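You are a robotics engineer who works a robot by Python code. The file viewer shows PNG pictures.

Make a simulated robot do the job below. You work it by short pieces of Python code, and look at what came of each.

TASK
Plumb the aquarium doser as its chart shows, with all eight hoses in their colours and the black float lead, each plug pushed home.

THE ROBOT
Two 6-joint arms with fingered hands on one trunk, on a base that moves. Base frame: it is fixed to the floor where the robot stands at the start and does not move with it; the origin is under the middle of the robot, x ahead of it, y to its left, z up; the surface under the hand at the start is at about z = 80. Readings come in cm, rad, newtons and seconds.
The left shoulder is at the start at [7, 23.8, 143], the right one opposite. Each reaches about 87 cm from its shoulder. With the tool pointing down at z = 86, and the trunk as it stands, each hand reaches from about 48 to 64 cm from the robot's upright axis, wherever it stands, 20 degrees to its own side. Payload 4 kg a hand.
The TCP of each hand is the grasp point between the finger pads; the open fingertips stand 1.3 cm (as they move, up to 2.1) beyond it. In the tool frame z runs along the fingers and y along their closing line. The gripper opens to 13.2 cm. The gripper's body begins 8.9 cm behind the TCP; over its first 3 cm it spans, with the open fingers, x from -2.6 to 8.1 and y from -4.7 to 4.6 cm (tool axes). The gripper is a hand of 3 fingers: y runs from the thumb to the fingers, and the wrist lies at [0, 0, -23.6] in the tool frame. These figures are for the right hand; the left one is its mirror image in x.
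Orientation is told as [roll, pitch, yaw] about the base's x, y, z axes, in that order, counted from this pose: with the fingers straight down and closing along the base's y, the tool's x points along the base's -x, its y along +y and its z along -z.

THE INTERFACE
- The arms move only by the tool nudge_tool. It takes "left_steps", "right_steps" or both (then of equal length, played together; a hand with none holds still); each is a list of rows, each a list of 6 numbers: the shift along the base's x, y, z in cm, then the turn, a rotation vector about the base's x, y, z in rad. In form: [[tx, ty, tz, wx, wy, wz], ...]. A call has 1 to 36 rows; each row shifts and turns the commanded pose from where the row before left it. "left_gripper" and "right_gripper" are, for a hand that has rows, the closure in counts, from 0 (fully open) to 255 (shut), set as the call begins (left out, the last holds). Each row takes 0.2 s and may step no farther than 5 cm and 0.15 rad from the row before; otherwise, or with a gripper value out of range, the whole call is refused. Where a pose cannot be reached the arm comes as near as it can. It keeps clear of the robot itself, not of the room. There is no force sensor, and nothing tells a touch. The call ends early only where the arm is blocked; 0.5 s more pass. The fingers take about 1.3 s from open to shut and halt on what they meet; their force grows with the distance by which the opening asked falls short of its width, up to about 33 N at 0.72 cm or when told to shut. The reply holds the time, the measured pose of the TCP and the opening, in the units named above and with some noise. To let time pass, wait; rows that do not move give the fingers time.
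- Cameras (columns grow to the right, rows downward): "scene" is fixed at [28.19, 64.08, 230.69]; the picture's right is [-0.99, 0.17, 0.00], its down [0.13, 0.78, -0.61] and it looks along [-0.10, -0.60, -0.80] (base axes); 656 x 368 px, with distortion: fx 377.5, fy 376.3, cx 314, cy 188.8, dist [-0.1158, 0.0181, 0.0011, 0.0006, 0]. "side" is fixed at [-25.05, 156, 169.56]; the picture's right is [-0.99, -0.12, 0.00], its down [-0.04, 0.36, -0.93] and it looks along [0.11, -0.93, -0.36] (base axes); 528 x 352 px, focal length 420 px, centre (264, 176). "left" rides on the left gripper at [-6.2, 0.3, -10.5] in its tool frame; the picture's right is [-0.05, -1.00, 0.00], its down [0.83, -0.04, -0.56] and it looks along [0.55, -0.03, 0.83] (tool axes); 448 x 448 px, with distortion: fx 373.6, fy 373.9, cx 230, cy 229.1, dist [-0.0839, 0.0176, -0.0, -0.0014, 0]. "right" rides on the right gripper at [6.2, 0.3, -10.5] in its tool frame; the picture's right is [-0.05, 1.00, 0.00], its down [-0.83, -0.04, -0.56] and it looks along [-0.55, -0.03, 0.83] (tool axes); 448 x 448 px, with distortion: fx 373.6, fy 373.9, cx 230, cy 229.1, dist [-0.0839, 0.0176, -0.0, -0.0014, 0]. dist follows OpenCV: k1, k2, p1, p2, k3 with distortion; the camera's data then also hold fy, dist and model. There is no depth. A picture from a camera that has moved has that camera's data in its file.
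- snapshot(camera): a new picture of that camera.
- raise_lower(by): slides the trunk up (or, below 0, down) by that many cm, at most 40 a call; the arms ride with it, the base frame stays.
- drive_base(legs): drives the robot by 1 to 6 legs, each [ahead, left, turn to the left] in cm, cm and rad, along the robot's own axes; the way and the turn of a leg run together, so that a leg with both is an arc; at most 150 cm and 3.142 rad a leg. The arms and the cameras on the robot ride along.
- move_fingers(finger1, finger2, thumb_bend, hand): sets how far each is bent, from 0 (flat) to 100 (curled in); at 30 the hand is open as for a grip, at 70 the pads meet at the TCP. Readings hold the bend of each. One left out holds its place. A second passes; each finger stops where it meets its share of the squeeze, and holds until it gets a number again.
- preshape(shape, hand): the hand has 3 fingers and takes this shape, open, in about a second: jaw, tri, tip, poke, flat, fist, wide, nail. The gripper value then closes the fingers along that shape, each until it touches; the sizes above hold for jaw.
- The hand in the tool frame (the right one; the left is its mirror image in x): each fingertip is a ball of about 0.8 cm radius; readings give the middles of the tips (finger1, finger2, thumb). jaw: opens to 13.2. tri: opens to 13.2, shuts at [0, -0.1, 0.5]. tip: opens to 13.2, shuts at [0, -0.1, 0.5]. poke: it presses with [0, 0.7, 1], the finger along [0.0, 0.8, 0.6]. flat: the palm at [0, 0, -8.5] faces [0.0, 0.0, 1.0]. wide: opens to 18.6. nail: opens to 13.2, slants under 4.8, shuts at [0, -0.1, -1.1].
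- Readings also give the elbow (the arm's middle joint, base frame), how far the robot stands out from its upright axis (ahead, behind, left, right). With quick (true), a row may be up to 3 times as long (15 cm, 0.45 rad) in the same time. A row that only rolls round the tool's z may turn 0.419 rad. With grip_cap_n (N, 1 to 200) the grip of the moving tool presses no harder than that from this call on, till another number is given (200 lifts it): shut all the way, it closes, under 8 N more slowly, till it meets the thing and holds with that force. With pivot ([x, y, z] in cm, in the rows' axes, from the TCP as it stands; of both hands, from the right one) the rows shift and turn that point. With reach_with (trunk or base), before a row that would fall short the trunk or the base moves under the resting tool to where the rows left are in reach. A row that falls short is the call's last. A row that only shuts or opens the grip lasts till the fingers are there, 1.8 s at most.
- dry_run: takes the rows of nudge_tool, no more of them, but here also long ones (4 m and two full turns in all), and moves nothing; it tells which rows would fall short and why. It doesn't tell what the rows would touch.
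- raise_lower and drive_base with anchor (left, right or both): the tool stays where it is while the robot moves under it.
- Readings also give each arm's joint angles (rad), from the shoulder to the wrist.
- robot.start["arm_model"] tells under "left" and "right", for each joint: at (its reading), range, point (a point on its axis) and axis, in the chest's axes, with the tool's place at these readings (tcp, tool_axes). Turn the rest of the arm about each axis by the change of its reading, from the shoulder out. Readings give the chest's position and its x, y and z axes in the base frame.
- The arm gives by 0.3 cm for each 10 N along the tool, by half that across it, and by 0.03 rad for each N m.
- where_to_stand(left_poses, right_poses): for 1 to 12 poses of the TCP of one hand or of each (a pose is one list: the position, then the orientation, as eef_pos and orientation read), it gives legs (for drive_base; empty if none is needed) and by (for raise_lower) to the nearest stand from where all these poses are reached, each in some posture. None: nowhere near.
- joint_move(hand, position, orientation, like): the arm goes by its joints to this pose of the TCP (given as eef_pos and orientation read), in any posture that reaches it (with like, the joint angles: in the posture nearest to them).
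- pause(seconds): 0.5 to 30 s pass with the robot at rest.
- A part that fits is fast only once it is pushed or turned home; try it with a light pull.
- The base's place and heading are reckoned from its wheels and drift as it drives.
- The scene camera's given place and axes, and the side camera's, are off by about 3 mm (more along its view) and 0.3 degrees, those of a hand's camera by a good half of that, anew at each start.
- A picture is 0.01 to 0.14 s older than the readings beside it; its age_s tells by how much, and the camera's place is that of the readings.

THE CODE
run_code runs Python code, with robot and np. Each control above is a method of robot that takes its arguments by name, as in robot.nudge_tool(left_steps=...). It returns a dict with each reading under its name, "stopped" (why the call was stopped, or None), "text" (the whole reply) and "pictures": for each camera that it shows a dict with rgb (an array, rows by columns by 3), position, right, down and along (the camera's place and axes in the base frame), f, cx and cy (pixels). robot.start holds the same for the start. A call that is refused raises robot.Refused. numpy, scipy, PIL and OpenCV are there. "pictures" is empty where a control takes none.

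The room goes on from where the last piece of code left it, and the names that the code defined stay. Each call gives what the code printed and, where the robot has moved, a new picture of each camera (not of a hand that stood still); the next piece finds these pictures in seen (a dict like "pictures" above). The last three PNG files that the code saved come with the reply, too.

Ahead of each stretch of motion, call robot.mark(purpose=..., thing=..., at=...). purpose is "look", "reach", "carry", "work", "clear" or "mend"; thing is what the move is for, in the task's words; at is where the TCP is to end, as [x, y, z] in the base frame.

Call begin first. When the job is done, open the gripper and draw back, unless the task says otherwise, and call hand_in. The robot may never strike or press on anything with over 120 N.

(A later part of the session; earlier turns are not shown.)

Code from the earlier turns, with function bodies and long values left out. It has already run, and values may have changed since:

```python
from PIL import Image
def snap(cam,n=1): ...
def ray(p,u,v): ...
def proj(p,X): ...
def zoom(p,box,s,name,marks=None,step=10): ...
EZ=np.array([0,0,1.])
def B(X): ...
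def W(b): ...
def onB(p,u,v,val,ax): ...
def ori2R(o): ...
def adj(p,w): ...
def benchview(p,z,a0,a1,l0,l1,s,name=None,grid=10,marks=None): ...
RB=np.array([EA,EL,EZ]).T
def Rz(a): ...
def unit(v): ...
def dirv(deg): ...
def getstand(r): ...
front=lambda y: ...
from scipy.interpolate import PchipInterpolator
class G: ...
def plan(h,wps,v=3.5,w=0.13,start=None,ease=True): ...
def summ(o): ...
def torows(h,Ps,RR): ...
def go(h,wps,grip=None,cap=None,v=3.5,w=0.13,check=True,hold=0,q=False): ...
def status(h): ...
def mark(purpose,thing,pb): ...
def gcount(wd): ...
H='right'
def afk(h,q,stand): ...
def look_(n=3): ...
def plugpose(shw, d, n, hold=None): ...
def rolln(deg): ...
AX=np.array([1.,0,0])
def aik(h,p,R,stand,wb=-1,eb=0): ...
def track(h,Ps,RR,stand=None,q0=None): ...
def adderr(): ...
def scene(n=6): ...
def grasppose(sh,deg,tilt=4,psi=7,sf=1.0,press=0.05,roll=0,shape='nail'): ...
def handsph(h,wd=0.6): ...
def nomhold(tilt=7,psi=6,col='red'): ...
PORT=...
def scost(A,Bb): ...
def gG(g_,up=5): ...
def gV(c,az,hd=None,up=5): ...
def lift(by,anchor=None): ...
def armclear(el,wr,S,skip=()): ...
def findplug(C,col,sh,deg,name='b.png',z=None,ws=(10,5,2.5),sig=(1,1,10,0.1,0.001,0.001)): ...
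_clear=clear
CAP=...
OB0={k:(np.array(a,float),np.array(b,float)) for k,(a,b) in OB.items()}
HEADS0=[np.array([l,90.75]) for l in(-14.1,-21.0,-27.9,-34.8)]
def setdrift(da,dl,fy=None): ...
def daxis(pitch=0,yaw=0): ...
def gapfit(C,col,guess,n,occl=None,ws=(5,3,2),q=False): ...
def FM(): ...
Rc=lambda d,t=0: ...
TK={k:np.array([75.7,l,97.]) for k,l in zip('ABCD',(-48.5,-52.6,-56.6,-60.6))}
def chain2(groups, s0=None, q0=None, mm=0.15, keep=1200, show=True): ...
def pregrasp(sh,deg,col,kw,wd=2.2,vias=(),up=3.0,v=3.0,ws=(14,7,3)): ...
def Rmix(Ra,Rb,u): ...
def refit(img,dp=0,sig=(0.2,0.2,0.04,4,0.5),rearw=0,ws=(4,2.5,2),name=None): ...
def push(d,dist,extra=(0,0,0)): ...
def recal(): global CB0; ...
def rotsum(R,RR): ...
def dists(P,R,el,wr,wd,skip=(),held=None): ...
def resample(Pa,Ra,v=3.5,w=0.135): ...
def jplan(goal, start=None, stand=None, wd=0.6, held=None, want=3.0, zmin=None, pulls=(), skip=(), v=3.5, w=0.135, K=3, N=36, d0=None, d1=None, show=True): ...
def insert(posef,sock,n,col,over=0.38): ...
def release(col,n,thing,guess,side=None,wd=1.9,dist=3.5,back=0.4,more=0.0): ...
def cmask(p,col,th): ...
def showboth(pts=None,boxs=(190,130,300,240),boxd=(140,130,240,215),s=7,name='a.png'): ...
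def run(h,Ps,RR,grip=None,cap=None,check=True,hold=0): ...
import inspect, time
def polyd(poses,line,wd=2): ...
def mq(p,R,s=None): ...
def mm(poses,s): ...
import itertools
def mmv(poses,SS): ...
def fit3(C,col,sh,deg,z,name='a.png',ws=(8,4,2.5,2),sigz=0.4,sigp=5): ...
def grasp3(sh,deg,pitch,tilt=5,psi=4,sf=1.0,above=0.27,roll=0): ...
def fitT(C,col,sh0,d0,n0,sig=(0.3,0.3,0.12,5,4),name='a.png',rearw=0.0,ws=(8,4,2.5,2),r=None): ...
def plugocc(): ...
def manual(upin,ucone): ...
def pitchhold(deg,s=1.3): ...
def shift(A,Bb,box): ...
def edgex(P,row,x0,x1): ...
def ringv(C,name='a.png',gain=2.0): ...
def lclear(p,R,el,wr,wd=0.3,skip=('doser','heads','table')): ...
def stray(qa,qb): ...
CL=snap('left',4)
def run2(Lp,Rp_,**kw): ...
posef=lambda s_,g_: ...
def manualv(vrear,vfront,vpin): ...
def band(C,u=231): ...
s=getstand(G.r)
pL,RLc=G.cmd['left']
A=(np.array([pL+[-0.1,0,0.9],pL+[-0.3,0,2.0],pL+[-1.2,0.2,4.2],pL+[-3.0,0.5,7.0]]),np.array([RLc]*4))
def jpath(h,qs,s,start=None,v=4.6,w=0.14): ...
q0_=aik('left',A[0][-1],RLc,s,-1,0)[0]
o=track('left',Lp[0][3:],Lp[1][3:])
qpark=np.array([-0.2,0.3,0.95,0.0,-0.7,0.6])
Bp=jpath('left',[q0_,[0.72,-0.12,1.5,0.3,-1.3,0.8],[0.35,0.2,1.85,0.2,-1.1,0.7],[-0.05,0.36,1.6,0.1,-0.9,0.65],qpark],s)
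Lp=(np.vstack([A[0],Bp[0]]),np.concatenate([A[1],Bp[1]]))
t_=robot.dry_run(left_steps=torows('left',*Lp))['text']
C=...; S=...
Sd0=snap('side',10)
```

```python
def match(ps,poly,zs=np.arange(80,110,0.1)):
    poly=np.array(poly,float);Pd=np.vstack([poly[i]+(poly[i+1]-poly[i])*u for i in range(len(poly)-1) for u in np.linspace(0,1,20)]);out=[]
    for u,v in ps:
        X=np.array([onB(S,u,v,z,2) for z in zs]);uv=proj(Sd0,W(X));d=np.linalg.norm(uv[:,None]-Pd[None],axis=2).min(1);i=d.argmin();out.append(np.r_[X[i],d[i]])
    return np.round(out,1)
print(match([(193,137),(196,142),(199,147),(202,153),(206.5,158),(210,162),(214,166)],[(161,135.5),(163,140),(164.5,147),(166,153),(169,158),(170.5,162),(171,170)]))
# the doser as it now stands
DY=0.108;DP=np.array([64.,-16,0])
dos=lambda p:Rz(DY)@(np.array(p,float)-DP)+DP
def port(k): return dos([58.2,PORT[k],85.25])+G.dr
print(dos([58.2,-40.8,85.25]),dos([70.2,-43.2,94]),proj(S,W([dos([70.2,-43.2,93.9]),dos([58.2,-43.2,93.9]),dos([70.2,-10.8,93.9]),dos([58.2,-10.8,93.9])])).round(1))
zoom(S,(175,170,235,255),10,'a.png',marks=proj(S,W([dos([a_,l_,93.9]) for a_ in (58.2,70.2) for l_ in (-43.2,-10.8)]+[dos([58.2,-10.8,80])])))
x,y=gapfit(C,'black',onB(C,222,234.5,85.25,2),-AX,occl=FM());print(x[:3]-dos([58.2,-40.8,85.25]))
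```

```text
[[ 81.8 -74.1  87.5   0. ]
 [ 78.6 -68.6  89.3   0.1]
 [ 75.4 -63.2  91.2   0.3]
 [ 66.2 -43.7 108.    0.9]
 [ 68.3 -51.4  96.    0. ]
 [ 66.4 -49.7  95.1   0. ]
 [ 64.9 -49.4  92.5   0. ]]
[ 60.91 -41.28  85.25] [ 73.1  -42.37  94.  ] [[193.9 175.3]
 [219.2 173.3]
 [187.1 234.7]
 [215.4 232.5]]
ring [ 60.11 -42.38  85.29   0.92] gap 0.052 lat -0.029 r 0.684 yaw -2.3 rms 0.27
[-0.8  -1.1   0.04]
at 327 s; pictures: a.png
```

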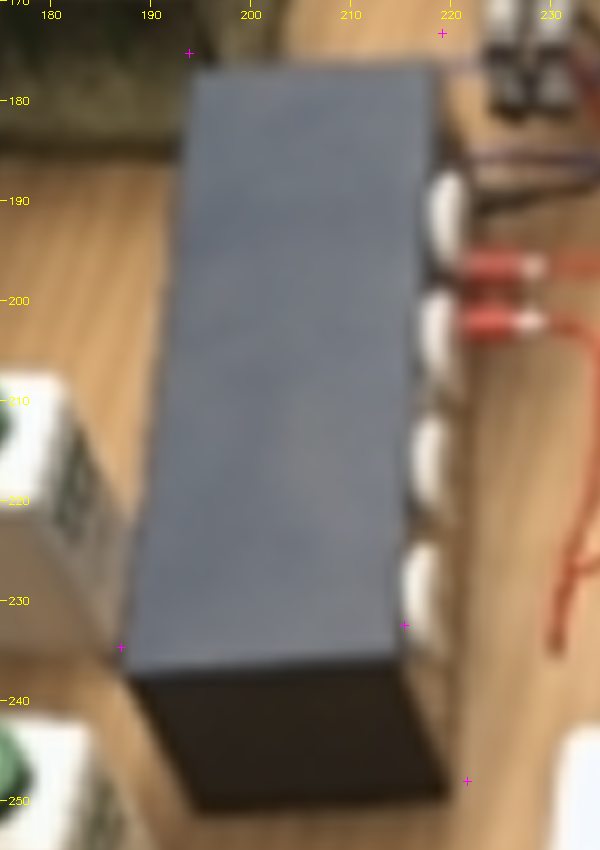

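```python
def aabb(lo,hi):
    P=np.array([dos([a_,l_,0]) for a_ in (lo[0],hi[0]) for l_ in (lo[1],hi[1])]);return np.r_[P.min(0)[:2],lo[2]],np.r_[P.max(0)[:2],hi[2]]
def setdoser():
    for i,(l0,l1) in enumerate(((-19,-10.8),(-27,-19),(-35,-27),(-43.2,-35))): OB0['doser'+(str(i) if i else '')]=aabb((58.2,l0,80),(70.2,l1,94))
    for i,c in enumerate(HEADS0): OB0['heads'+(str(i) if i else '')]=aabb((57.25,c[0]-2.5,88.4),(58.3,c[0]+2.5,93.3))
setdoser();DK=tuple(k for k in OB0 if k.startswith(('doser','heads')))
def clear(h,Ps,RR,stand=None,skip=(),wd=0.6,wb=-1):
    res=_clear(h,Ps,RR,stand,tuple(skip)+DK,wd,wb);L=handsph(h,wd);b1=(9,);b2=(9,)
    for i,(p,R) in enumerate(zip(Ps,RR)):
        C=(p+L[:,:3]@R.T-G.dr-DP)@Rz(DY)+DP
        d=np.linalg.norm(np.maximum(np.maximum(np.array([58.2,-43.2,80])-C,C-[70.2,-10.8,94]),0),axis=1)-L[:,3]
        if d.min()<b2[0]:b2=(round(float(d.min()),2),i,int(d.argmin()))
        for c in HEADS0:
            d=np.hypot(np.maximum(np.linalg.norm(C[:,1:]-c,axis=1)-2.5,0),np.maximum(57.25-C[:,0],0))-L[:,3]
            if d.min()<b1[0]:b1=(round(float(d.min()),2),i,int(d.argmin()))
    if b1[0]<4 and 'heads' not in skip:res['heads']=b1
    if b2[0]<4 and 'doser' not in skip:res['doser']=b2
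    return res
OB0['blk']=(np.array([54.,-66,82]),np.array([72.,-42,88.5]))
setdrift(-0.8,-1.1,DY-0.022)
ST=np.array(list(itertools.product(np.arange(-14,8.1,2),np.arange(-136,24,3.),np.arange(119,149.1,5),np.arange(0.1,1.61,0.1))))
al=ST[:,0]+25.7*np.cos(ST[:,3])-46*np.sin(ST[:,3]);ST=ST[(ST[:,0]+front(ST[:,3])<31)&(al>-50)&(al<24)];print(len(ST))
def feas(poses,sing=0.2):
    M=np.full(len(ST),9.);i=np.arange(len(ST))
    for p,R in poses:
        q,m,el,wr=aik(H,p,R,ST[i],-1);m=np.minimum(np.minimum(m,np.abs(q[:,4])-sing),1.3-q[:,1]);m=np.minimum(m,q[:,1]+0.16+0.25*np.clip(q[:,0],-1,0));wr=np.broadcast_to(wr,el.shape)
        k=m>0;cl=np.zeros(len(i));cl[k]=armclear(el[k],wr[k],ST[i][k],skip=('pD','rD','blk','pF'));m=np.minimum(m,(cl-1.0)*0.1)
        M[i]=np.minimum(M[i],m);i=i[M[i]>0]
    return M
def gD(k,rl,hd=None,up=10): a=plugpose(port(k),daxis(),rolln(rl),hd or nomhold());return [a,(a[0]+[-1.5,0,0],a[1]),(a[0]+[-1.5,0,up],a[1])]
KW=dict(tilt=6.5,psi=4.5,sf=1.0,press=0.15)
gp=lambda a_,l_,deg,up=5:gG(grasppose([a_,l_,80.7],deg,**KW),up)
t0=time.time()
out=chain2([[('g2',gp(45,-76.5,90)+gp(42,-83,90))],[('C%d'%az,gV(TK['C']+G.dr,az)) for az in (160,168)],[('y2a',gp(46.7,21,125)),('y2b',gp(42.8,17,125))],[('out3',gD('out3',37))]]);print(time.time()-t0)
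```

```text
51786
('g2', [-2.0, -73.0, 149.0, 0.7], 0.39, [-0.29, 0.34, 1.44, 0.46, -1.08, -2.62])
('C160', [0.0, -43.0, 149.0, 1.2], 0.3, [-0.66, 0.69, 1.25, -0.83, -1.27, -2.34])
('y2b', [0.0, -22.0, 149.0, 1.3], 0.29, [0.22, 0.21, 0.95, 0.33, -1.11, -2.71])
('out3', [-14.0, -16.0, 149.0, 1.2], 0.01, [-0.22, 0.76, 0.77, 0.41, -1.1, -0.91])
cost 288.0218811035156
4.6106178760528564
at 327 s; pictures: none, as the robot has not moved
```

```python
def nbclear(p,R,k,wd=0.6):
    L=handsph(H,wd);C=p+L[:,:3]@R.T;P=np.array([port(k)-daxis()*u for u in np.linspace(0.3,2.3,6)])
    return round(float((np.linalg.norm(C[:,None]-P[None],axis=2).min(1)-L[:,3]-0.69).min()),2)
order=['in4','out3','in3','out2','in2','out1','in1'];sref=np.array([0,-40,135,0.6])
G.off=np.zeros(3)
for k,kn in zip(order[1:3],order[0:2]):
  for tl in (3,7):
    hd=nomhold(tl,4.5)
    for rl in (14,22,30,37,45,52):
        pp=[plugpose(port(k)-daxis()*g_,daxis(),rolln(rl),hd) for g_ in (0,1.6)]
        c=clear(H,[a for a,b in pp],[b for a,b in pp],stand=sref,skip=('blk','rD','pD'));M=feas(pp+[(pp[1][0]+[0,0,7],pp[1][1])])
        print(k,tl,rl,{a:b[0] for a,b in c.items() if b[0]<1.5},'nb',nbclear(*pp[0],kn),'M %.2f'%M.max(),(M>0.2).sum())
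```

```text
out3 3 14 {'pI': -0.9, 'FR': -0.4, 'cFR': 1.4, 'heads': -0.03, 'doser': 0.26} nb 0.29 M 0.11 0
out3 3 22 {'pI': -1.8, 'FR': -0.8, 'cFR': 1.3, 'heads': -0.46, 'doser': 0.26} nb 0.78 M 0.04 0
out3 3 30 {'pI': -2.4, 'FR': -1.4, 'cFR': 1.4, 'heads': -0.66, 'doser': 0.13} nb 1.2 M 0.03 0
out3 3 37 {'pI': -2.9, 'FR': -1.1, 'heads': -0.82, 'doser': 0.05} nb 1.5 M 0.12 0
out3 3 45 {'pI': -3.4, 'FR': 0.0, 'heads': -0.94, 'doser': -1.16} nb 1.82 M 0.17 0
out3 3 52 {'pI': -3.6, 'FR': 0.9, 'heads': -1.05, 'doser': -1.4} nb 1.98 M -0.02 0
out3 7 14 {'pI': -1.2, 'FR': -0.9, 'cFR': 0.7, 'heads': 0.22, 'doser': 0.27} nb 0.29 M -0.00 0
out3 7 22 {'pI': -2.0, 'FR': -1.3, 'cFR': 0.6, 'heads': 0.04, 'doser': 0.27} nb 0.78 M -0.00 0
out3 7 30 {'pI': -2.7, 'FR': -1.6, 'cFR': 0.6, 'heads': -0.03, 'doser': 0.27} nb 1.19 M -0.00 0
out3 7 37 {'pI': -3.5, 'FR': -1.5, 'cFR': 1.0, 'heads': -0.05, 'doser': 0.22} nb 1.5 M -0.00 0
out3 7 45 {'pI': -3.7, 'FR': -0.5, 'heads': -0.18, 'doser': -0.97} nb 1.82 M 0.18 0
out3 7 52 {'pI': -4.3, 'FR': 0.4, 'heads': -0.84, 'doser': -1.29} nb 1.98 M 0.07 0
in3 3 14 {'pI': -1.2, 'FR': -0.4, 'heads': -0.53, 'doser': 0.26} nb 0.23 M 0.08 0
in3 3 22 {'pI': -1.3, 'FR': -0.0, 'heads': -0.55, 'doser': 0.26} nb 0.58 M 0.08 0
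in3 3 30 {'pI': -1.7, 'FR': 1.1, 'heads': -0.63, 'doser': 0.13} nb 0.92 M 0.19 0
in3 3 37 {'pI': -2.0, 'heads': -0.78, 'doser': 0.05} nb 1.22 M 0.35 721
in3 3 45 {'pI': -1.8, 'heads': -0.88, 'doser': -1.16} nb 1.45 M 0.18 0
in3 3 52 {'pI': 0.4, 'FL': 0.9, 'heads': -1.52, 'doser': -1.4} nb 1.61 M -0.00 0
in3 7 14 {'pI': -1.4, 'FR': -0.9, 'cFR': 0.8, 'heads': -0.17, 'doser': 0.27} nb 0.23 M -0.00 0
in3 7 22 {'pI': -1.6, 'FR': -0.5, 'heads': -0.1, 'doser': 0.27} nb 0.57 M -0.00 0
in3 7 30 {'pI': -2.0, 'FR': 0.7, 'heads': -0.09, 'doser': 0.27} nb 0.92 M 0.07 0
in3 7 37 {'pI': -2.4, 'heads': -0.1, 'doser': 0.22} nb 1.22 M 0.25 650
in3 7 45 {'pI': -2.5, 'heads': -0.16, 'doser': -0.97} nb 1.45 M 0.23 1305
in3 7 52 {'pI': -1.0, 'FL': 0.6, 'heads': -0.85, 'doser': -1.29} nb 1.61 M -0.00 0
at 327 s; pictures: none, as the robot has not moved
```

```python
zoom(CL,(150,60,448,350),4,'a.png',step=20)
print({k:np.round(v,2) for k,v in CL.items() if k in ('position','f','cx','cy')})
```

```text
{'position': array([ 36.47, -35.47, 122.92]), 'f': np.float64(373.6), 'cx': np.float64(230.0), 'cy': np.float64(229.1)}
at 327 s; pictures: a.png
```

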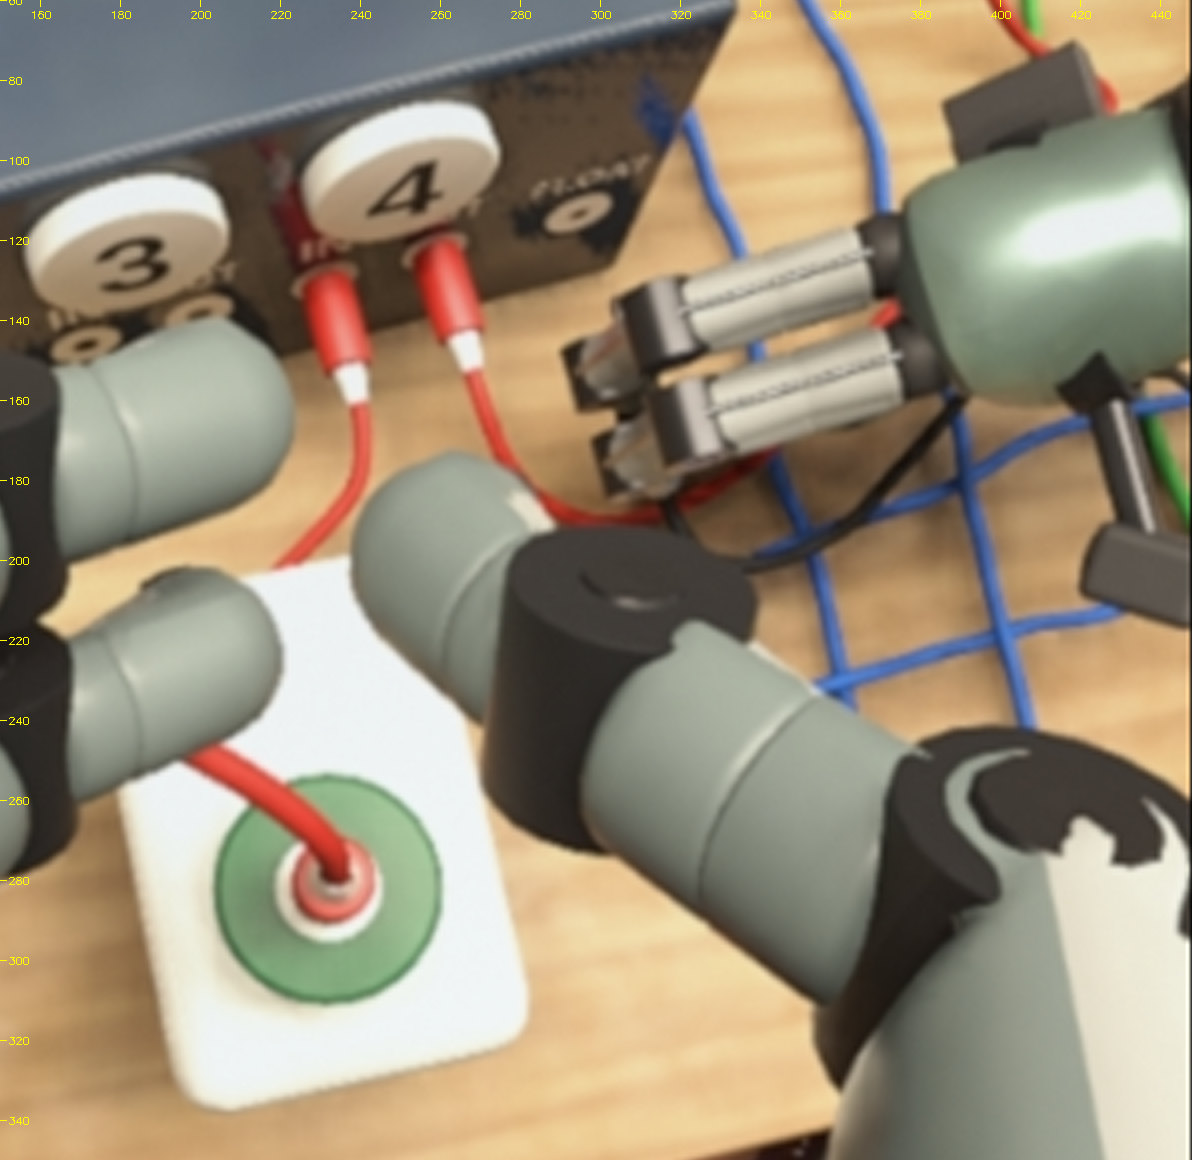

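```python
f_=lambda u,v,z:np.round(onB(CL,u,v,z,2)[:2],2)
print('float',f_(294,113.5,85.25),'out3',f_(200,138,85.25),'in3',f_(172,146,85.25),'cap',f_(232,282,96.3),np.linalg.norm(f_(232,282,96.3)-f_(260.5,282,96.3)))
for nm,pts in (('back',((212,202),(238,199))),('right',((266,239),(282,310))),('front',((207,337),(275,322))),('left',((180,258),(195,328)))): print(nm,[f_(u,v,94.2) for u,v in pts])
# wrist box and camera housing in the tool frame (pose at that time)
ph=np.array([53.2,-41.01,85.37]);Rh=RB.T@ori2R([0.78,-0.122,-0.172])
def ontool(u,v,y):
    o,w=ray(CL,u,v);o=Rh.T@(B(o)-ph);w=Rh.T@B(w);return np.round(o+w*(y-o[1])/w[1],2)
for nm,u,v in (('box',386,86),('box',419,71),('box',389,100),('cam',425,191),('cam',420,206),('cam',447,216),('knuckle',318,129),('knuckle',324,179),('palm',398,160),('palm',380,103)):
    print(nm,[ontool(u,v,y).tolist() for y in ((1.0,2.0) if nm in('box','cam') else (4.9,3))])
```

```text
float [ 60.21 -41.87] out3 [ 59.72 -30.99] in3 [ 59.52 -27.85] cap [ 43.39 -29.9 ] 2.032461561752155
back [array([ 49.99, -30.05]), array([ 49.73, -32.12])]
right [array([ 46.07, -33.44]), array([ 40.49, -33.18])]
front [array([ 39.99, -27.2 ]), array([ 39.77, -32.42])]
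left [array([ 46.24, -26.59]), array([ 40.85, -26.49])]
box [[-4.61, 1.0, -10.57], [-4.29, 2.0, -10.8]]
box [[-4.59, 1.0, -13.49], [-4.28, 2.0, -13.64]]
box [[-3.31, 1.0, -10.46], [-3.04, 2.0, -10.69]]
cam [[5.37, 1.0, -11.18], [5.39, 2.0, -11.39]]
cam [[6.51, 1.0, -10.44], [6.5, 2.0, -10.67]]
cam [[7.9, 1.0, -12.32], [7.85, 2.0, -12.5]]
knuckle [[-2.44, 4.9, -4.9], [-2.97, 3.0, -4.07]]
knuckle [[2.01, 4.9, -4.15], [1.74, 3.0, -3.28]]
palm [[2.53, 4.9, -10.71], [2.3, 3.0, -10.23]]
palm [[-2.32, 4.9, -10.64], [-2.84, 3.0, -10.15]]
at 327 s; pictures: none, as the robot has not moved
```

```python
_hs0=globals().get('_hs0',handsph)
def handsph(h,wd=0.6):
    L=_hs0(h,wd);L=np.array([x for x in L if not(abs(x[0]-7.0)<1e-6 or abs(x[0]+3.4)<1e-6)])
    E=[(x,y,z,0.35) for x,z in((5.8,-11.3),(6.45,-10.85),(7.0,-11.6),(7.6,-12.35),(6.9,-12.7)) for y in(-0.75,0.3,1.35)]+[(4.0,0.3,-11.5,0.6)]
    E+=[(-4.2,y,z,0.35) for y in(-1.2,0,1.2) for z in(-10.9,-12.1,-13.3)]
    return np.vstack([L,E])
OB0['FR']=(np.array([39.3,-32.6,80.]),np.array([49.5,-25.65,94.2]));setdrift(*G.dr[:2])
def hold_(tilt,psi=4.5,sf=1.0):
    h=nomhold(tilt,psi);h['sh']=h['sh']+h['d']*(sf-1.0);return h
for k,kn in zip(order[1:],order[:-1]):
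    res=[]
    for tl in (0,3,6,9,12):
      for rl in (8,12,16,22,30,38,44,50,56,62):
        hd=hold_(tl,4.5,1.15)
        pp=[plugpose(port(k)-daxis()*g_,daxis(),rolln(rl),hd) for g_ in (0,1.5)]
        c=clear(H,[a for a,b in pp],[b for a,b in pp],stand=sref,skip=('blk','rD','pD','pI'));c={a:b[0] for a,b in c.items() if b[2]<len(handsph(H))};nb=nbclear(*pp[0],kn)
        dsr=c.pop('doser',9);sc=min([nb,dsr+0.3]+list(c.values()))
        res.append((round(sc,2),tl,rl,{a:b for a,b in c.items() if b<1},dsr,nb))
    print(k)
    for r_ in sorted(res,key=lambda r:-r[0])[:5]: print('  ',r_)
```

```text
out3
   (0.07, 3, 12, {'FR': 0.1, 'heads': 0.07}, 0.41, 0.17)
   (-0.1, 3, 16, {'FR': -0.1, 'heads': -0.02}, 0.41, 0.41)
   (-0.1, 6, 8, {'FR': -0.1, 'heads': 0.2}, 0.42, -0.08)
   (-0.12, 3, 8, {'FR': 0.2, 'heads': -0.12}, 0.41, -0.08)
   (-0.15, 0, 12, {'FR': 0.4, 'heads': -0.15}, 0.13, 0.17)
in3
   (0.19, 12, 30, {'FR': 0.4, 'heads': 0.46}, -0.11, 0.91)
   (0.09, 12, 38, {'heads': 0.37}, -0.21, 1.25)
   (0.0, 12, 44, {'heads': 0.33}, -0.3, 1.42)
   (-0.05, 6, 30, {'heads': -0.04}, -0.35, 0.91)
   (-0.05, 9, 30, {'FR': 0.7, 'heads': 0.24}, -0.35, 0.91)
out2
   (0.62, 12, 22, {'heads': 0.62}, 0.43, 0.76)
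   (0.4, 9, 16, {'heads': 0.44}, 0.42, 0.4)
   (0.4, 12, 16, {'heads': 0.66}, 0.43, 0.4)
   (0.35, 9, 22, {'heads': 0.35}, 0.29, 0.77)
   (0.19, 6, 16, {'heads': 0.19}, 0.42, 0.41)
in2
   (0.53, 12, 22, {'heads': 0.53}, 0.43, 0.56)
   (0.29, 12, 16, {'heads': 0.29}, 0.43, 0.3)
   (0.24, 9, 22, {'heads': 0.24}, 0.29, 0.56)
   (0.19, 12, 30, {'heads': 0.46}, -0.11, 0.91)
   (0.16, 9, 16, {'heads': 0.16}, 0.42, 0.3)
out1
   (0.65, 12, 22, {'heads': 0.65}, 0.43, 0.76)
   (0.48, 9, 22, {'heads': 0.48}, 0.37, 0.77)
   (0.4, 9, 16, {'heads': 0.49}, 0.42, 0.4)
   (0.4, 12, 16, {'heads': 0.66}, 0.43, 0.4)
   (0.32, 6, 16, {'heads': 0.32}, 0.42, 0.41)
in1
   (0.2, 6, 16, {'FL': 0.2, 'heads': 0.32}, 0.42, 0.3)
   (0.15, 3, 16, {'FL': 0.6, 'heads': 0.15}, 0.41, 0.31)
   (0.13, 3, 22, {'FL': 0.2, 'heads': 0.13}, 0.41, 0.57)
   (0.12, 3, 12, {'FL': 0.7, 'heads': 0.23}, 0.41, 0.12)
   (0.12, 6, 12, {'FL': 0.6, 'heads': 0.4}, 0.42, 0.12)
at 327 s; pictures: none, as the robot has not moved
```

```python
s0=getstand(G.r);g2=gp(45.5,-77.5,90)+gp(42,-84,90)
Mg=feas(g2)
for az in (150,160,168):
    cp=gV(TK['C']+G.dr,az);Mc=feas(cp);M=np.minimum(Mg,Mc);i=np.argsort(-M)[:3]
    for j in i: print(az,ST[j].round(2),round(Mg[j],2),round(Mc[j],2),mq(*g2[0],ST[j])[0],mq(*cp[0],ST[j])[0])
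    i=np.where(Mc>0.2)[0];c=scost(s0,ST[i])[0]
    for j in i[np.argsort(c)[:3]]: print('   near',ST[j].round(2),round(Mc[j],2),mq(*cp[0],ST[j])[0])
i=np.where(Mg>0.2)[0];c=scost(s0,ST[i])[0]
for j in i[np.argsort(c)[:5]]: print('pick near',ST[j].round(2),round(Mg[j],2),mq(*g2[0],ST[j])[0])
print([mq(*g_) for g_ in g2])
```

```text
150 [ -8.  -22.  119.    0.1] 0.19 0.27 [0.46, 0.94, 1.01, 0.93, -1.69, 2.73] [0.63, 0.15, 1.28, -0.85, -0.73, 2.38]
150 [ -6.  -25.  129.    0.1] 0.18 0.23 [0.3, 0.83, 0.99, 0.9, -1.5, 2.73] [0.52, 0.07, 1.15, -1.19, -0.64, 2.73]
150 [-10.  -25.  119.    0.1] 0.18 0.24 [0.5, 0.87, 1.03, 0.85, -1.72, 2.77] [0.71, 0.08, 1.16, -0.97, -0.72, 2.44]
   near [  2.  -64.  129.    0.8] 0.21 [0.22, 0.06, 1.59, -1.34, -1.37, 2.79]
   near [  0.  -61.  129.    0.8] 0.2 [0.19, 0.16, 1.6, -1.24, -1.37, 2.8]
   near [  2.  -61.  129.    0.8] 0.22 [0.15, 0.13, 1.66, -1.27, -1.38, 2.78]
160 [ -8.  -22.  119.    0.1] 0.19 0.4 [0.46, 0.94, 1.01, 0.93, -1.69, 2.73] [0.57, 0.24, 1.36, -0.53, -0.62, 2.17]
160 [ -6.  -25.  129.    0.1] 0.18 0.27 [0.3, 0.83, 0.99, 0.9, -1.5, 2.73] [0.45, 0.15, 1.25, -0.93, -0.47, 2.53]
160 [-10.  -25.  119.    0.1] 0.18 0.32 [0.5, 0.87, 1.03, 0.85, -1.72, 2.77] [0.64, 0.16, 1.26, -0.65, -0.6, 2.21]
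   near [ -2.  -70.  129.    0.8] 0.21 [0.32, 0.05, 1.44, -1.32, -1.19, 2.79]
   near [ -2.  -67.  129.    0.8] 0.23 [0.25, 0.11, 1.53, -1.25, -1.19, 2.77]
   near [ -4.  -67.  129.    0.8] 0.21 [0.3, 0.14, 1.46, -1.22, -1.18, 2.79]
168 [ -8.  -22.  119.    0.1] 0.19 0.33 [0.46, 0.94, 1.01, 0.93, -1.69, 2.73] [0.54, 0.32, 1.39, -0.24, -0.53, 1.97]
168 [-10.  -25.  119.    0.1] 0.18 0.31 [0.5, 0.87, 1.03, 0.85, -1.72, 2.77] [0.61, 0.23, 1.3, -0.34, -0.51, 1.98]
168 [-12.  -28.  124.    0.1] 0.18 0.17 [0.55, 0.74, 0.93, 0.72, -1.64, 2.75] [0.65, 0.15, 1.08, -0.64, -0.37, 2.22]
   near [ -4.  -73.  129.    0.8] 0.23 [0.35, 0.07, 1.41, -1.26, -1.05, 2.77]
   near [ -4.  -67.  129.    0.7] 0.21 [0.3, 0.05, 1.48, -1.24, -0.96, 2.72]
   near [ -2.  -70.  129.    0.8] 0.26 [0.23, 0.1, 1.56, -1.21, -1.07, 2.73]
pick near [ -6.  -76.  129.    0.6] 0.22 [-0.14, 0.47, 1.95, 0.56, -1.68, -2.44]
pick near [ -2.  -73.  139.    0.7] 0.28 [-0.42, 0.54, 1.82, 0.59, -1.27, -2.41]
pick near [ -8.  -76.  129.    0.6] 0.23 [-0.08, 0.48, 1.88, 0.58, -1.68, -2.46]
pick near [ -4.  -73.  139.    0.7] 0.27 [-0.37, 0.56, 1.77, 0.62, -1.28, -2.43]
pick near [-10.  -76.  129.    0.6] 0.23 [-0.03, 0.49, 1.82, 0.59, -1.67, -2.49]
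[([-0.42, 0.75, 2.11, 0.74, -1.46, -2.2], 0.41), ([-0.44, 0.99, 2.23, 0.9, -1.42, -2.02], 0.28), ([-0.9, 1.41, 2.2, 0.85, -0.83, -1.76], 0.25), ([-0.88, 1.57, 2.33, 0.85, -0.86, -1.56], -1.0)]
at 327 s; pictures: none, as the robot has not moved
```

```python
def feas(poses,sing=0.2):
    M=np.full(len(ST),9.);i=np.arange(len(ST))
    for p,R in poses:
        q,m,el,wr=aik(H,p,R,ST[i],-1);m=np.minimum(np.minimum(m,np.abs(q[:,4])-sing),1.4-q[:,1]);m=np.minimum(m,q[:,1]+0.16+0.25*np.clip(q[:,0],-1,0));wr=np.broadcast_to(wr,el.shape)
        k=m>0;cl=np.zeros(len(i));cl[k]=armclear(el[k],wr[k],ST[i][k],skip=('pD','rD','blk','pF','pI'));m=np.minimum(m,(cl-0.5)*0.1)
        M[i]=np.minimum(M[i],m);i=i[M[i]>0]
    return M
VV=lambda k,azs:[('%s%d'%(k,az),gV((TK[k] if k in TK else CAP[k])+G.dr,az)) for az in azs]
out=chain2([[('g2',gp(45.5,-77.5,90,4)+gp(42,-84,90,3))],VV('C',(150,160,168)),[('y2a',gp(46.7,21,125)),('y2b',gp(42.8,17,125))],[('out3',gD('out3',13,hold_(4),up=8))],[('y2a',gp(46,10,110))],VV('B',(150,160,168)),[('b2r',gp(39.5,-50.7,180))],VV('A',(140,155,168))])
```

```text
('g2', [-2.0, -73.0, 144.0, 0.7], 0.48, [-0.37, 0.44, 1.64, 0.53, -1.18, -2.52])
('C150', [-4.0, -43.0, 144.0, 1.2], 0.29, [-0.64, 0.87, 1.32, -0.51, -1.4, -2.45])
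('y2b', [0.0, -28.0, 144.0, 1.3], 0.3, [0.35, 0.17, 0.94, 0.28, -1.23, -2.67])
('out3', [-6.0, -28.0, 144.0, 0.9], 0.44, [-0.11, 0.62, 1.43, 0.42, -1.42, -0.89])
('y2a', [-6.0, -22.0, 144.0, 1.0], 0.28, [0.36, 0.12, 0.94, 0.23, -1.24, -2.68])
('B150', [-6.0, -22.0, 144.0, 1.0], 0.27, [-0.59, 0.9, 1.09, -0.68, -1.08, -2.35])
('b2r', [-6.0, -25.0, 144.0, 0.2], 0.39, [0.07, 0.26, 1.29, 0.27, -1.46, 1.62])
('A168', [-6.0, -25.0, 129.0, 0.2], 0.28, [0.34, 0.18, 1.41, -0.8, -0.48, 2.42])
cost 438.5994567871094
at 327 s; pictures: none, as the robot has not moved
```

```python
G.off=np.array([0.1,-0.1,0.]);Rk=Rc(90,5);pk=np.array([44.8,-82.5,86.0])
mark('reach','green hose, first plug',pk)
lift(15)
Ps,RR=jplan((pk,Rk),wd=5.2,want=3.5,d1=[0,0,-1],zmin=lambda t:86+8*np.clip((1-t)*3,0,1))
if G.pm>0.1 and G.pc>1.5:
    run(H,Ps,RR,grip=gcount(5.2));status(H);G.errs=[];adderr()
    C=look_(4);benchview(C,80.6,34,54,-92,-68,32,'b.png',grid=2)
    S=scene(8);Sd0=snap('side',8);Image.fromarray(np.hstack([zoom(S,(180,118,250,198),10,None),zoom(Sd0,(135,120,205,200),10,None)])).save('a.png')
```

```text
t=329.0 right [ 57.17 -44.13 102.54] err [ 0.21 -0.02 -0.18] [0.005, -0.0, -0.001] w 1.93 q [ 0.41  0.06  1.36  0.68 -1.27 -1.03] tips [[1.15, 1.79, -1.02], [-1.18, 1.74, -1.16], [-0.03, -1.99, -1.16]]
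[ -2.19 -73.56 143.83   0.67]
rows 16 minmargin 0.50@0 maxstep 0.14 endq [-0.46  0.58  1.88  0.59 -1.3  -2.32] elbowz 114 {'rD': (3.6, 1, 16)} rot 93 of 93 
   [[56, -46, 102], [54, -52, 101], [52, -58, 100], [50, -64, 98], [48, -70, 97], [46, -76, 94], [45, -81, 91], [45, -82, 87]]
t=332.7 right [ 44.75 -82.6   85.78] err [-0.05 -0.1  -0.22] [-0.003, 0.008, 0.002] w 5.07 q [-0.38  0.53  1.81  0.56 -1.35 -2.37] tips [[1.14, 3.38, -0.77], [-1.25, 3.26, -0.92], [-0.05, -3.52, -0.87]]
at 333 s; pictures: scene, right, left, side, b.png, a.png
```

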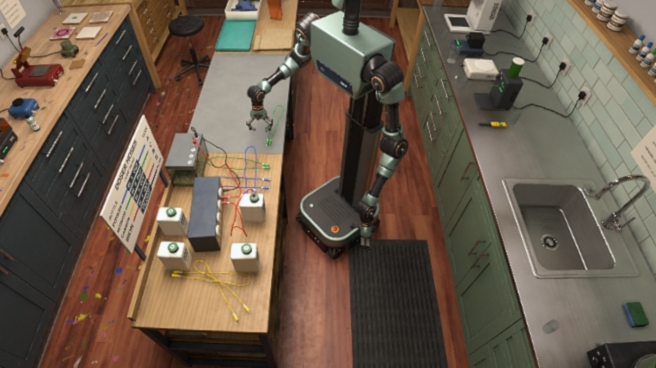

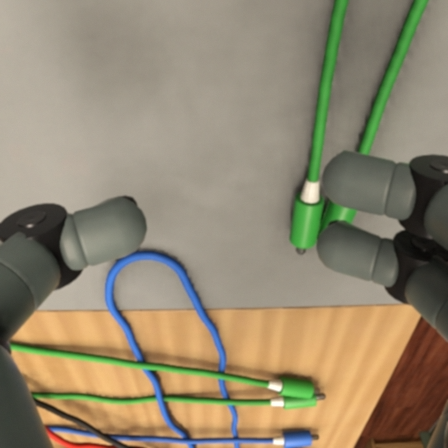

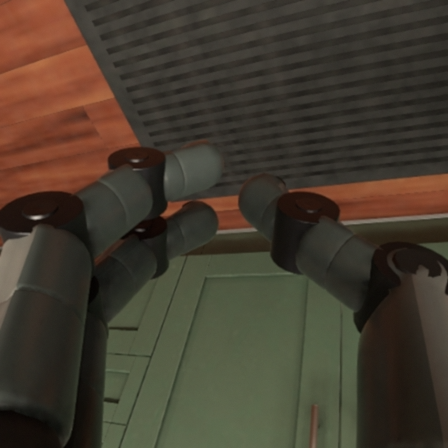

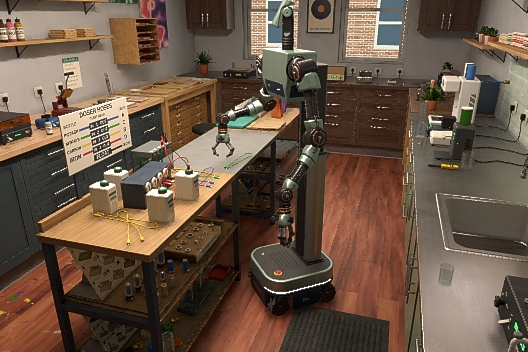

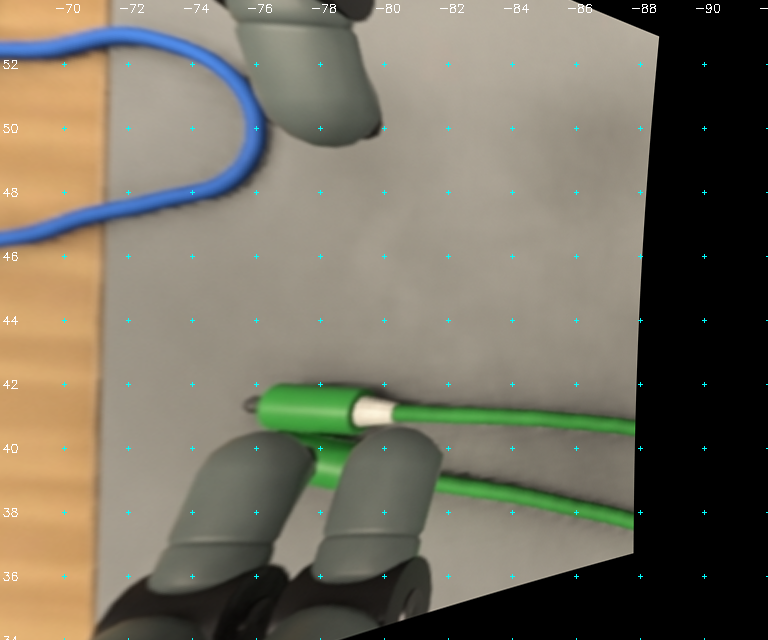

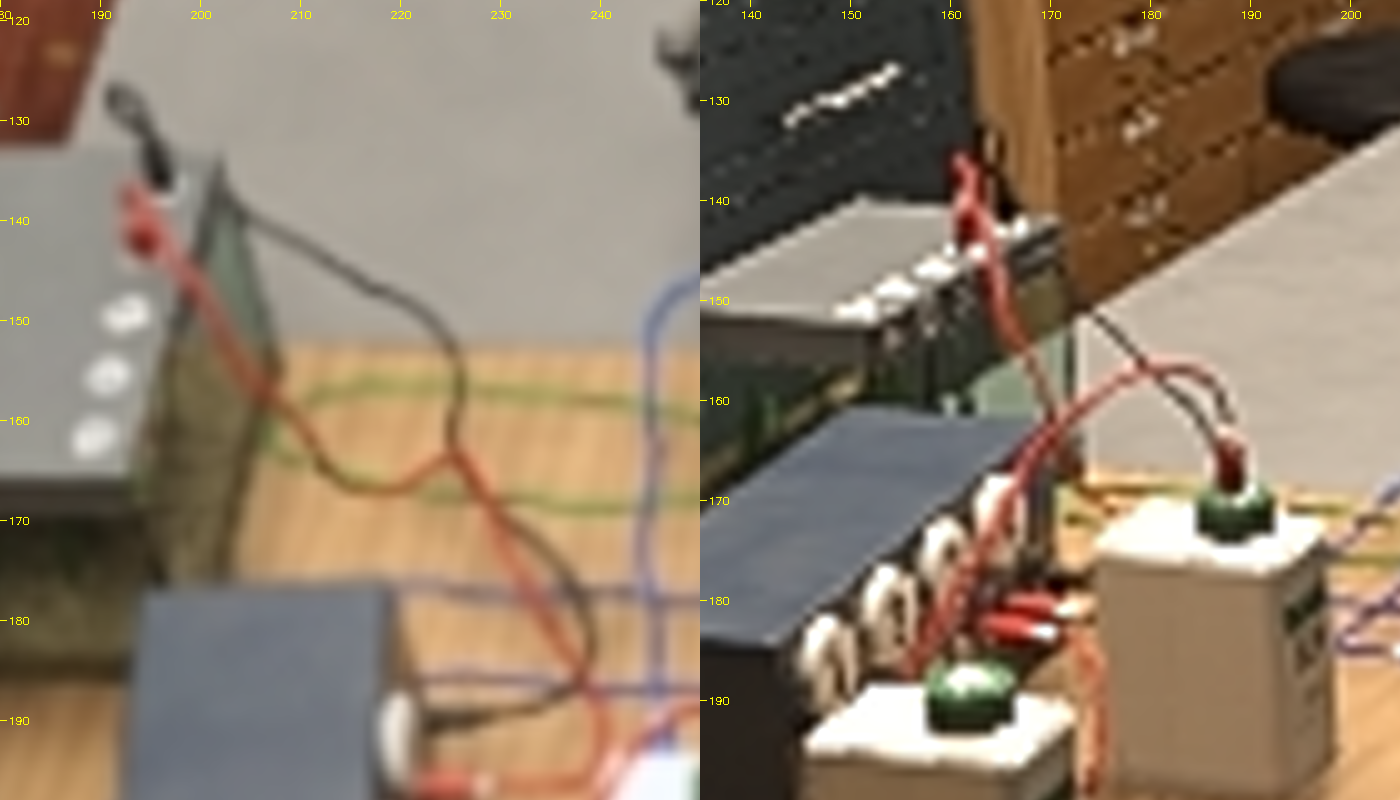

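```python
Rk=Rc(84,1);tp=np.array(G.r['right_fingertips']);fm=(tp[0]+tp[1])/2
pf=np.array([39.35,-87.6,80.86])-Rk@fm-G.off;print(pf,mq(pf,Rk))
mark('work','green hose, part it from its twin leg',pf+[4.5,0,0])
go(H,[(pf+[0,0.3,2.2],Rk),(pf,Rk)],v=2.0)
C=look_(3);zoom(C,(0,0,448,448),2,'c.png',step=50)
```

```text
[ 42.7  -87.89  80.23] ([-0.52, 0.54, 1.73, 0.51, -1.16, -2.29], 0.63)
t=335.0 right [ 42.77 -87.85  80.14] err [ 0.07  0.04 -0.09] [-0.001, 0.003, -0.001] w 5.07 q [-0.44  0.5   1.66  0.5  -1.2  -2.33] tips [[1.14, 3.38, -0.77], [-1.25, 3.26, -0.92], [-0.05, -3.52, -0.87]]
at 335 s; pictures: scene, right, side, c.png
```

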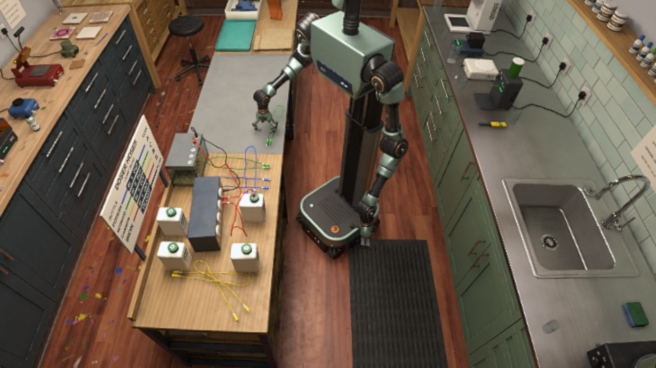

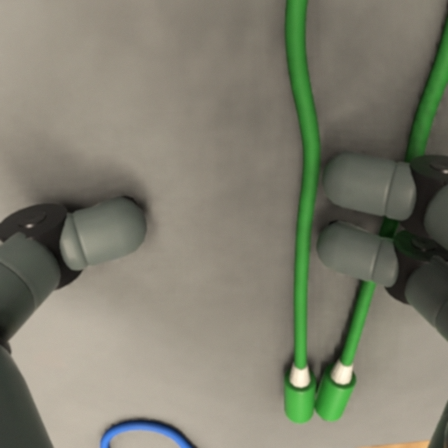

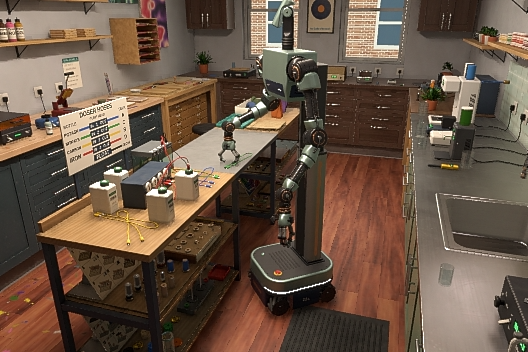

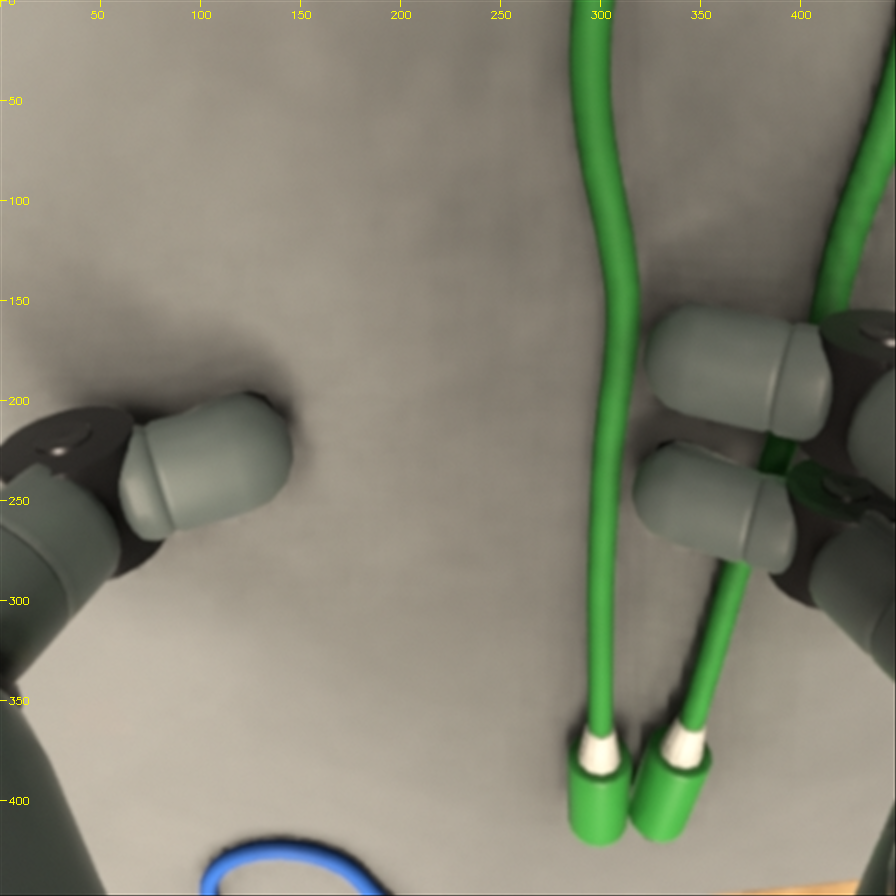

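```python
p,R=G.cmd[H]
go(H,[(p+[4.3,-0.3,0],R)],v=0.9)
C=look_(3);benchview(C,80.6,34,54,-92,-68,32,'b.png',grid=2)
```

```text
t=336.5 right [ 47.16 -88.11  80.18] err [ 0.16  0.07 -0.05] [0.0, 0.005, -0.002] w 5.12 q [-0.33  0.54  1.55  0.56 -1.21 -2.39] tips [[1.15, 3.37, -0.83], [-1.17, 3.41, -0.88], [-0.05, -3.52, -0.87]]
at 337 s; pictures: scene, right, side, b.png
```

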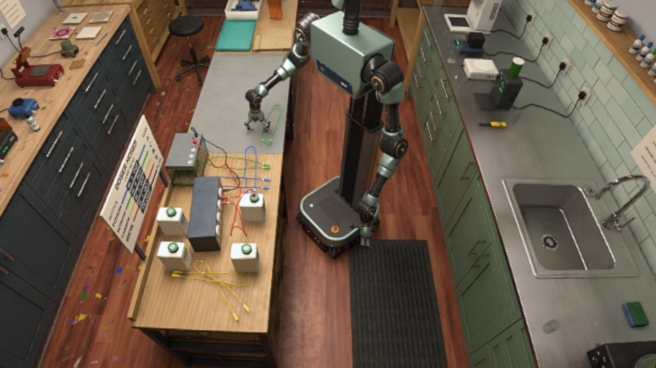

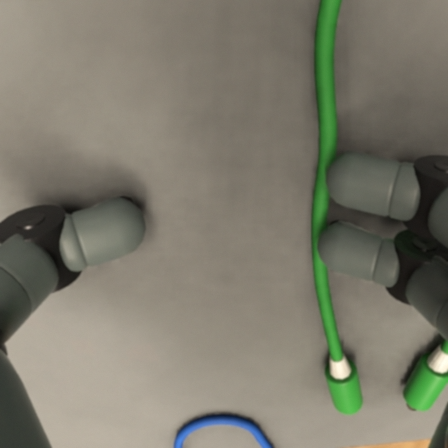

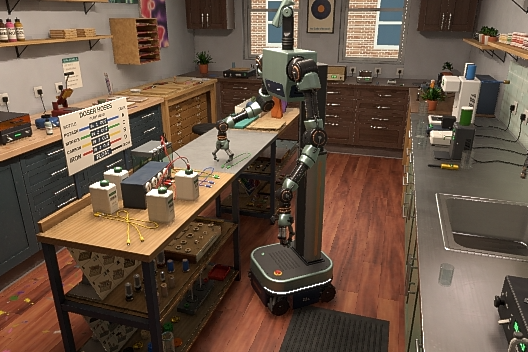

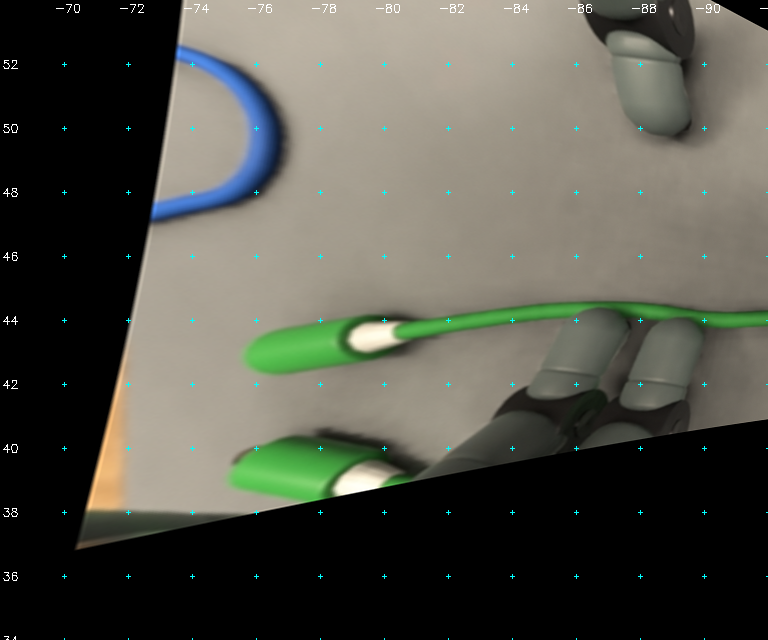

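```python
p,R=G.cmd[H]
Ps,RR=plan(H,[(p+[0.8,3.0,0],R),(p+[1.4,6.0,0],R),(p+[1.1,6.6,1.2],R)],v=1.5)
run(H,Ps,RR)
mark('reach','green hose, first plug',[45.5,-78.5,80])
x=pregrasp([45.3,-76.7],100,'green',KW,wd=2.1,ws=(25,12,5,3))
benchview(G.C,80.6,34,54,-92,-68,32,'b.png',grid=2)
```

```text
rows 4 minmargin 0.32@3 maxstep 0.11 endq [-0.31  0.42  1.73  0.51 -1.33 -2.69] elbowz 115 {}
t=339.6 right [ 46.   -78.57  82.93] err [ 0.26  0.02 -0.13] [-0.001, -0.0, 0.001] w 1.92 q [-0.24  0.38  1.65  0.48 -1.36 -2.72] tips [[1.27, 1.29, -1.31], [-1.17, 1.35, -1.34], [-0.05, -1.44, -1.48]]
plug [ 45.42 -76.23  92.58   0.26   2.64  80.69] rms 0.12 31
at 340 s; pictures: scene, right, side, a.png, b.png
```

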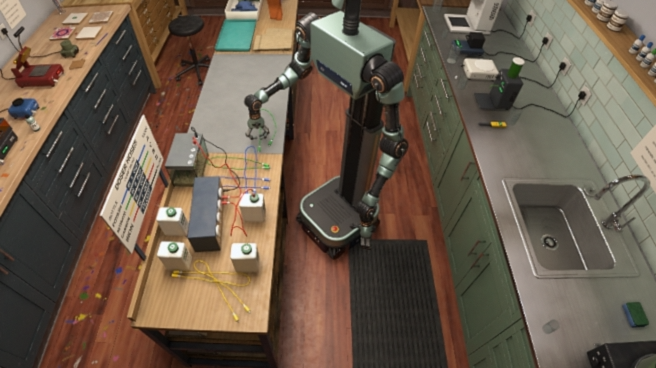

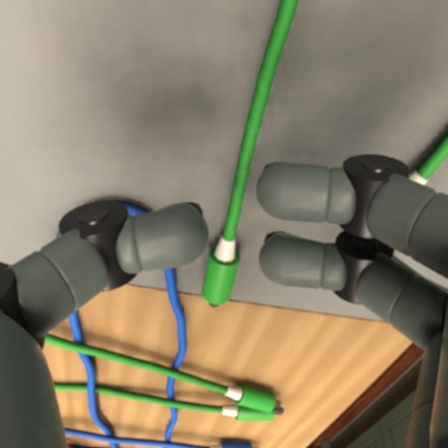

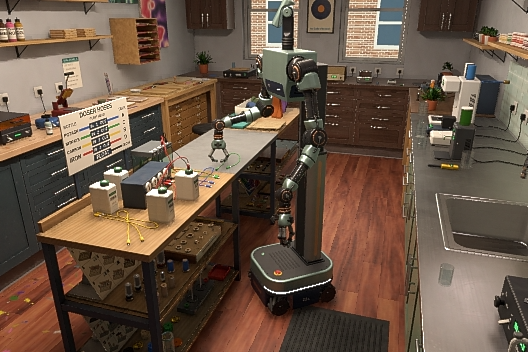

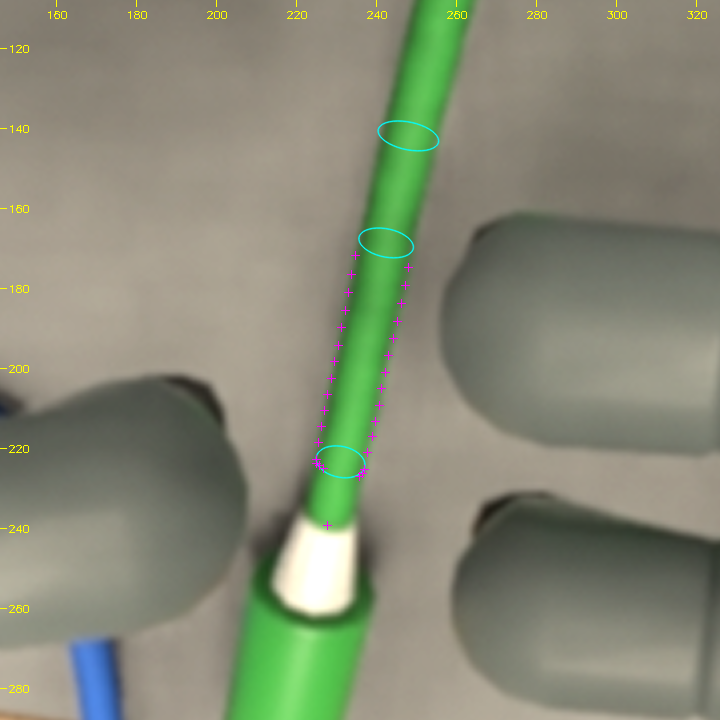

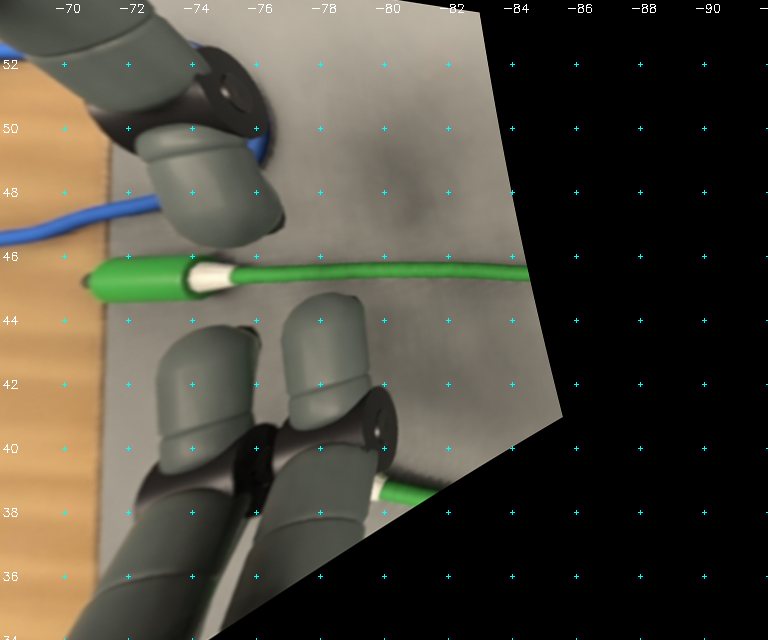

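```python
x=findplug(G.C,'green',[45.3,-71.4],92,name='a.png',ws=(10,5,2.5))
g=grasppose([x[0],x[1],x[5]],x[2],**KW);lat=np.cross(EZ,dirv(x[2]))
go(H,[(g[0]+[0,0,1.6],g[1])],v=2.2,grip=gcount(2.2))
G.C=look_(3);x=findplug(G.C,'green',x,x[2],name='a.png',ws=(8,4,2.5))
```

```text
plug [ 45.28 -71.78  91.73   0.7    2.64  80.69] rms 0.41 38
t=341.2 right [ 45.59 -73.66  81.52] err [ 0.32  0.11 -0.09] [-0.001, 0.004, 0.001] w 2.12 q [-0.15  0.23  1.57  0.33 -1.36 -2.61] tips [[1.2, 1.99, -1.11], [-1.2, 1.95, -1.2], [-0.05, -1.97, -1.26]]
plug [ 45.22 -71.86  91.88   0.7    2.64  80.69] rms 0.43 38
at 341 s; pictures: scene, right, side, a.png
```

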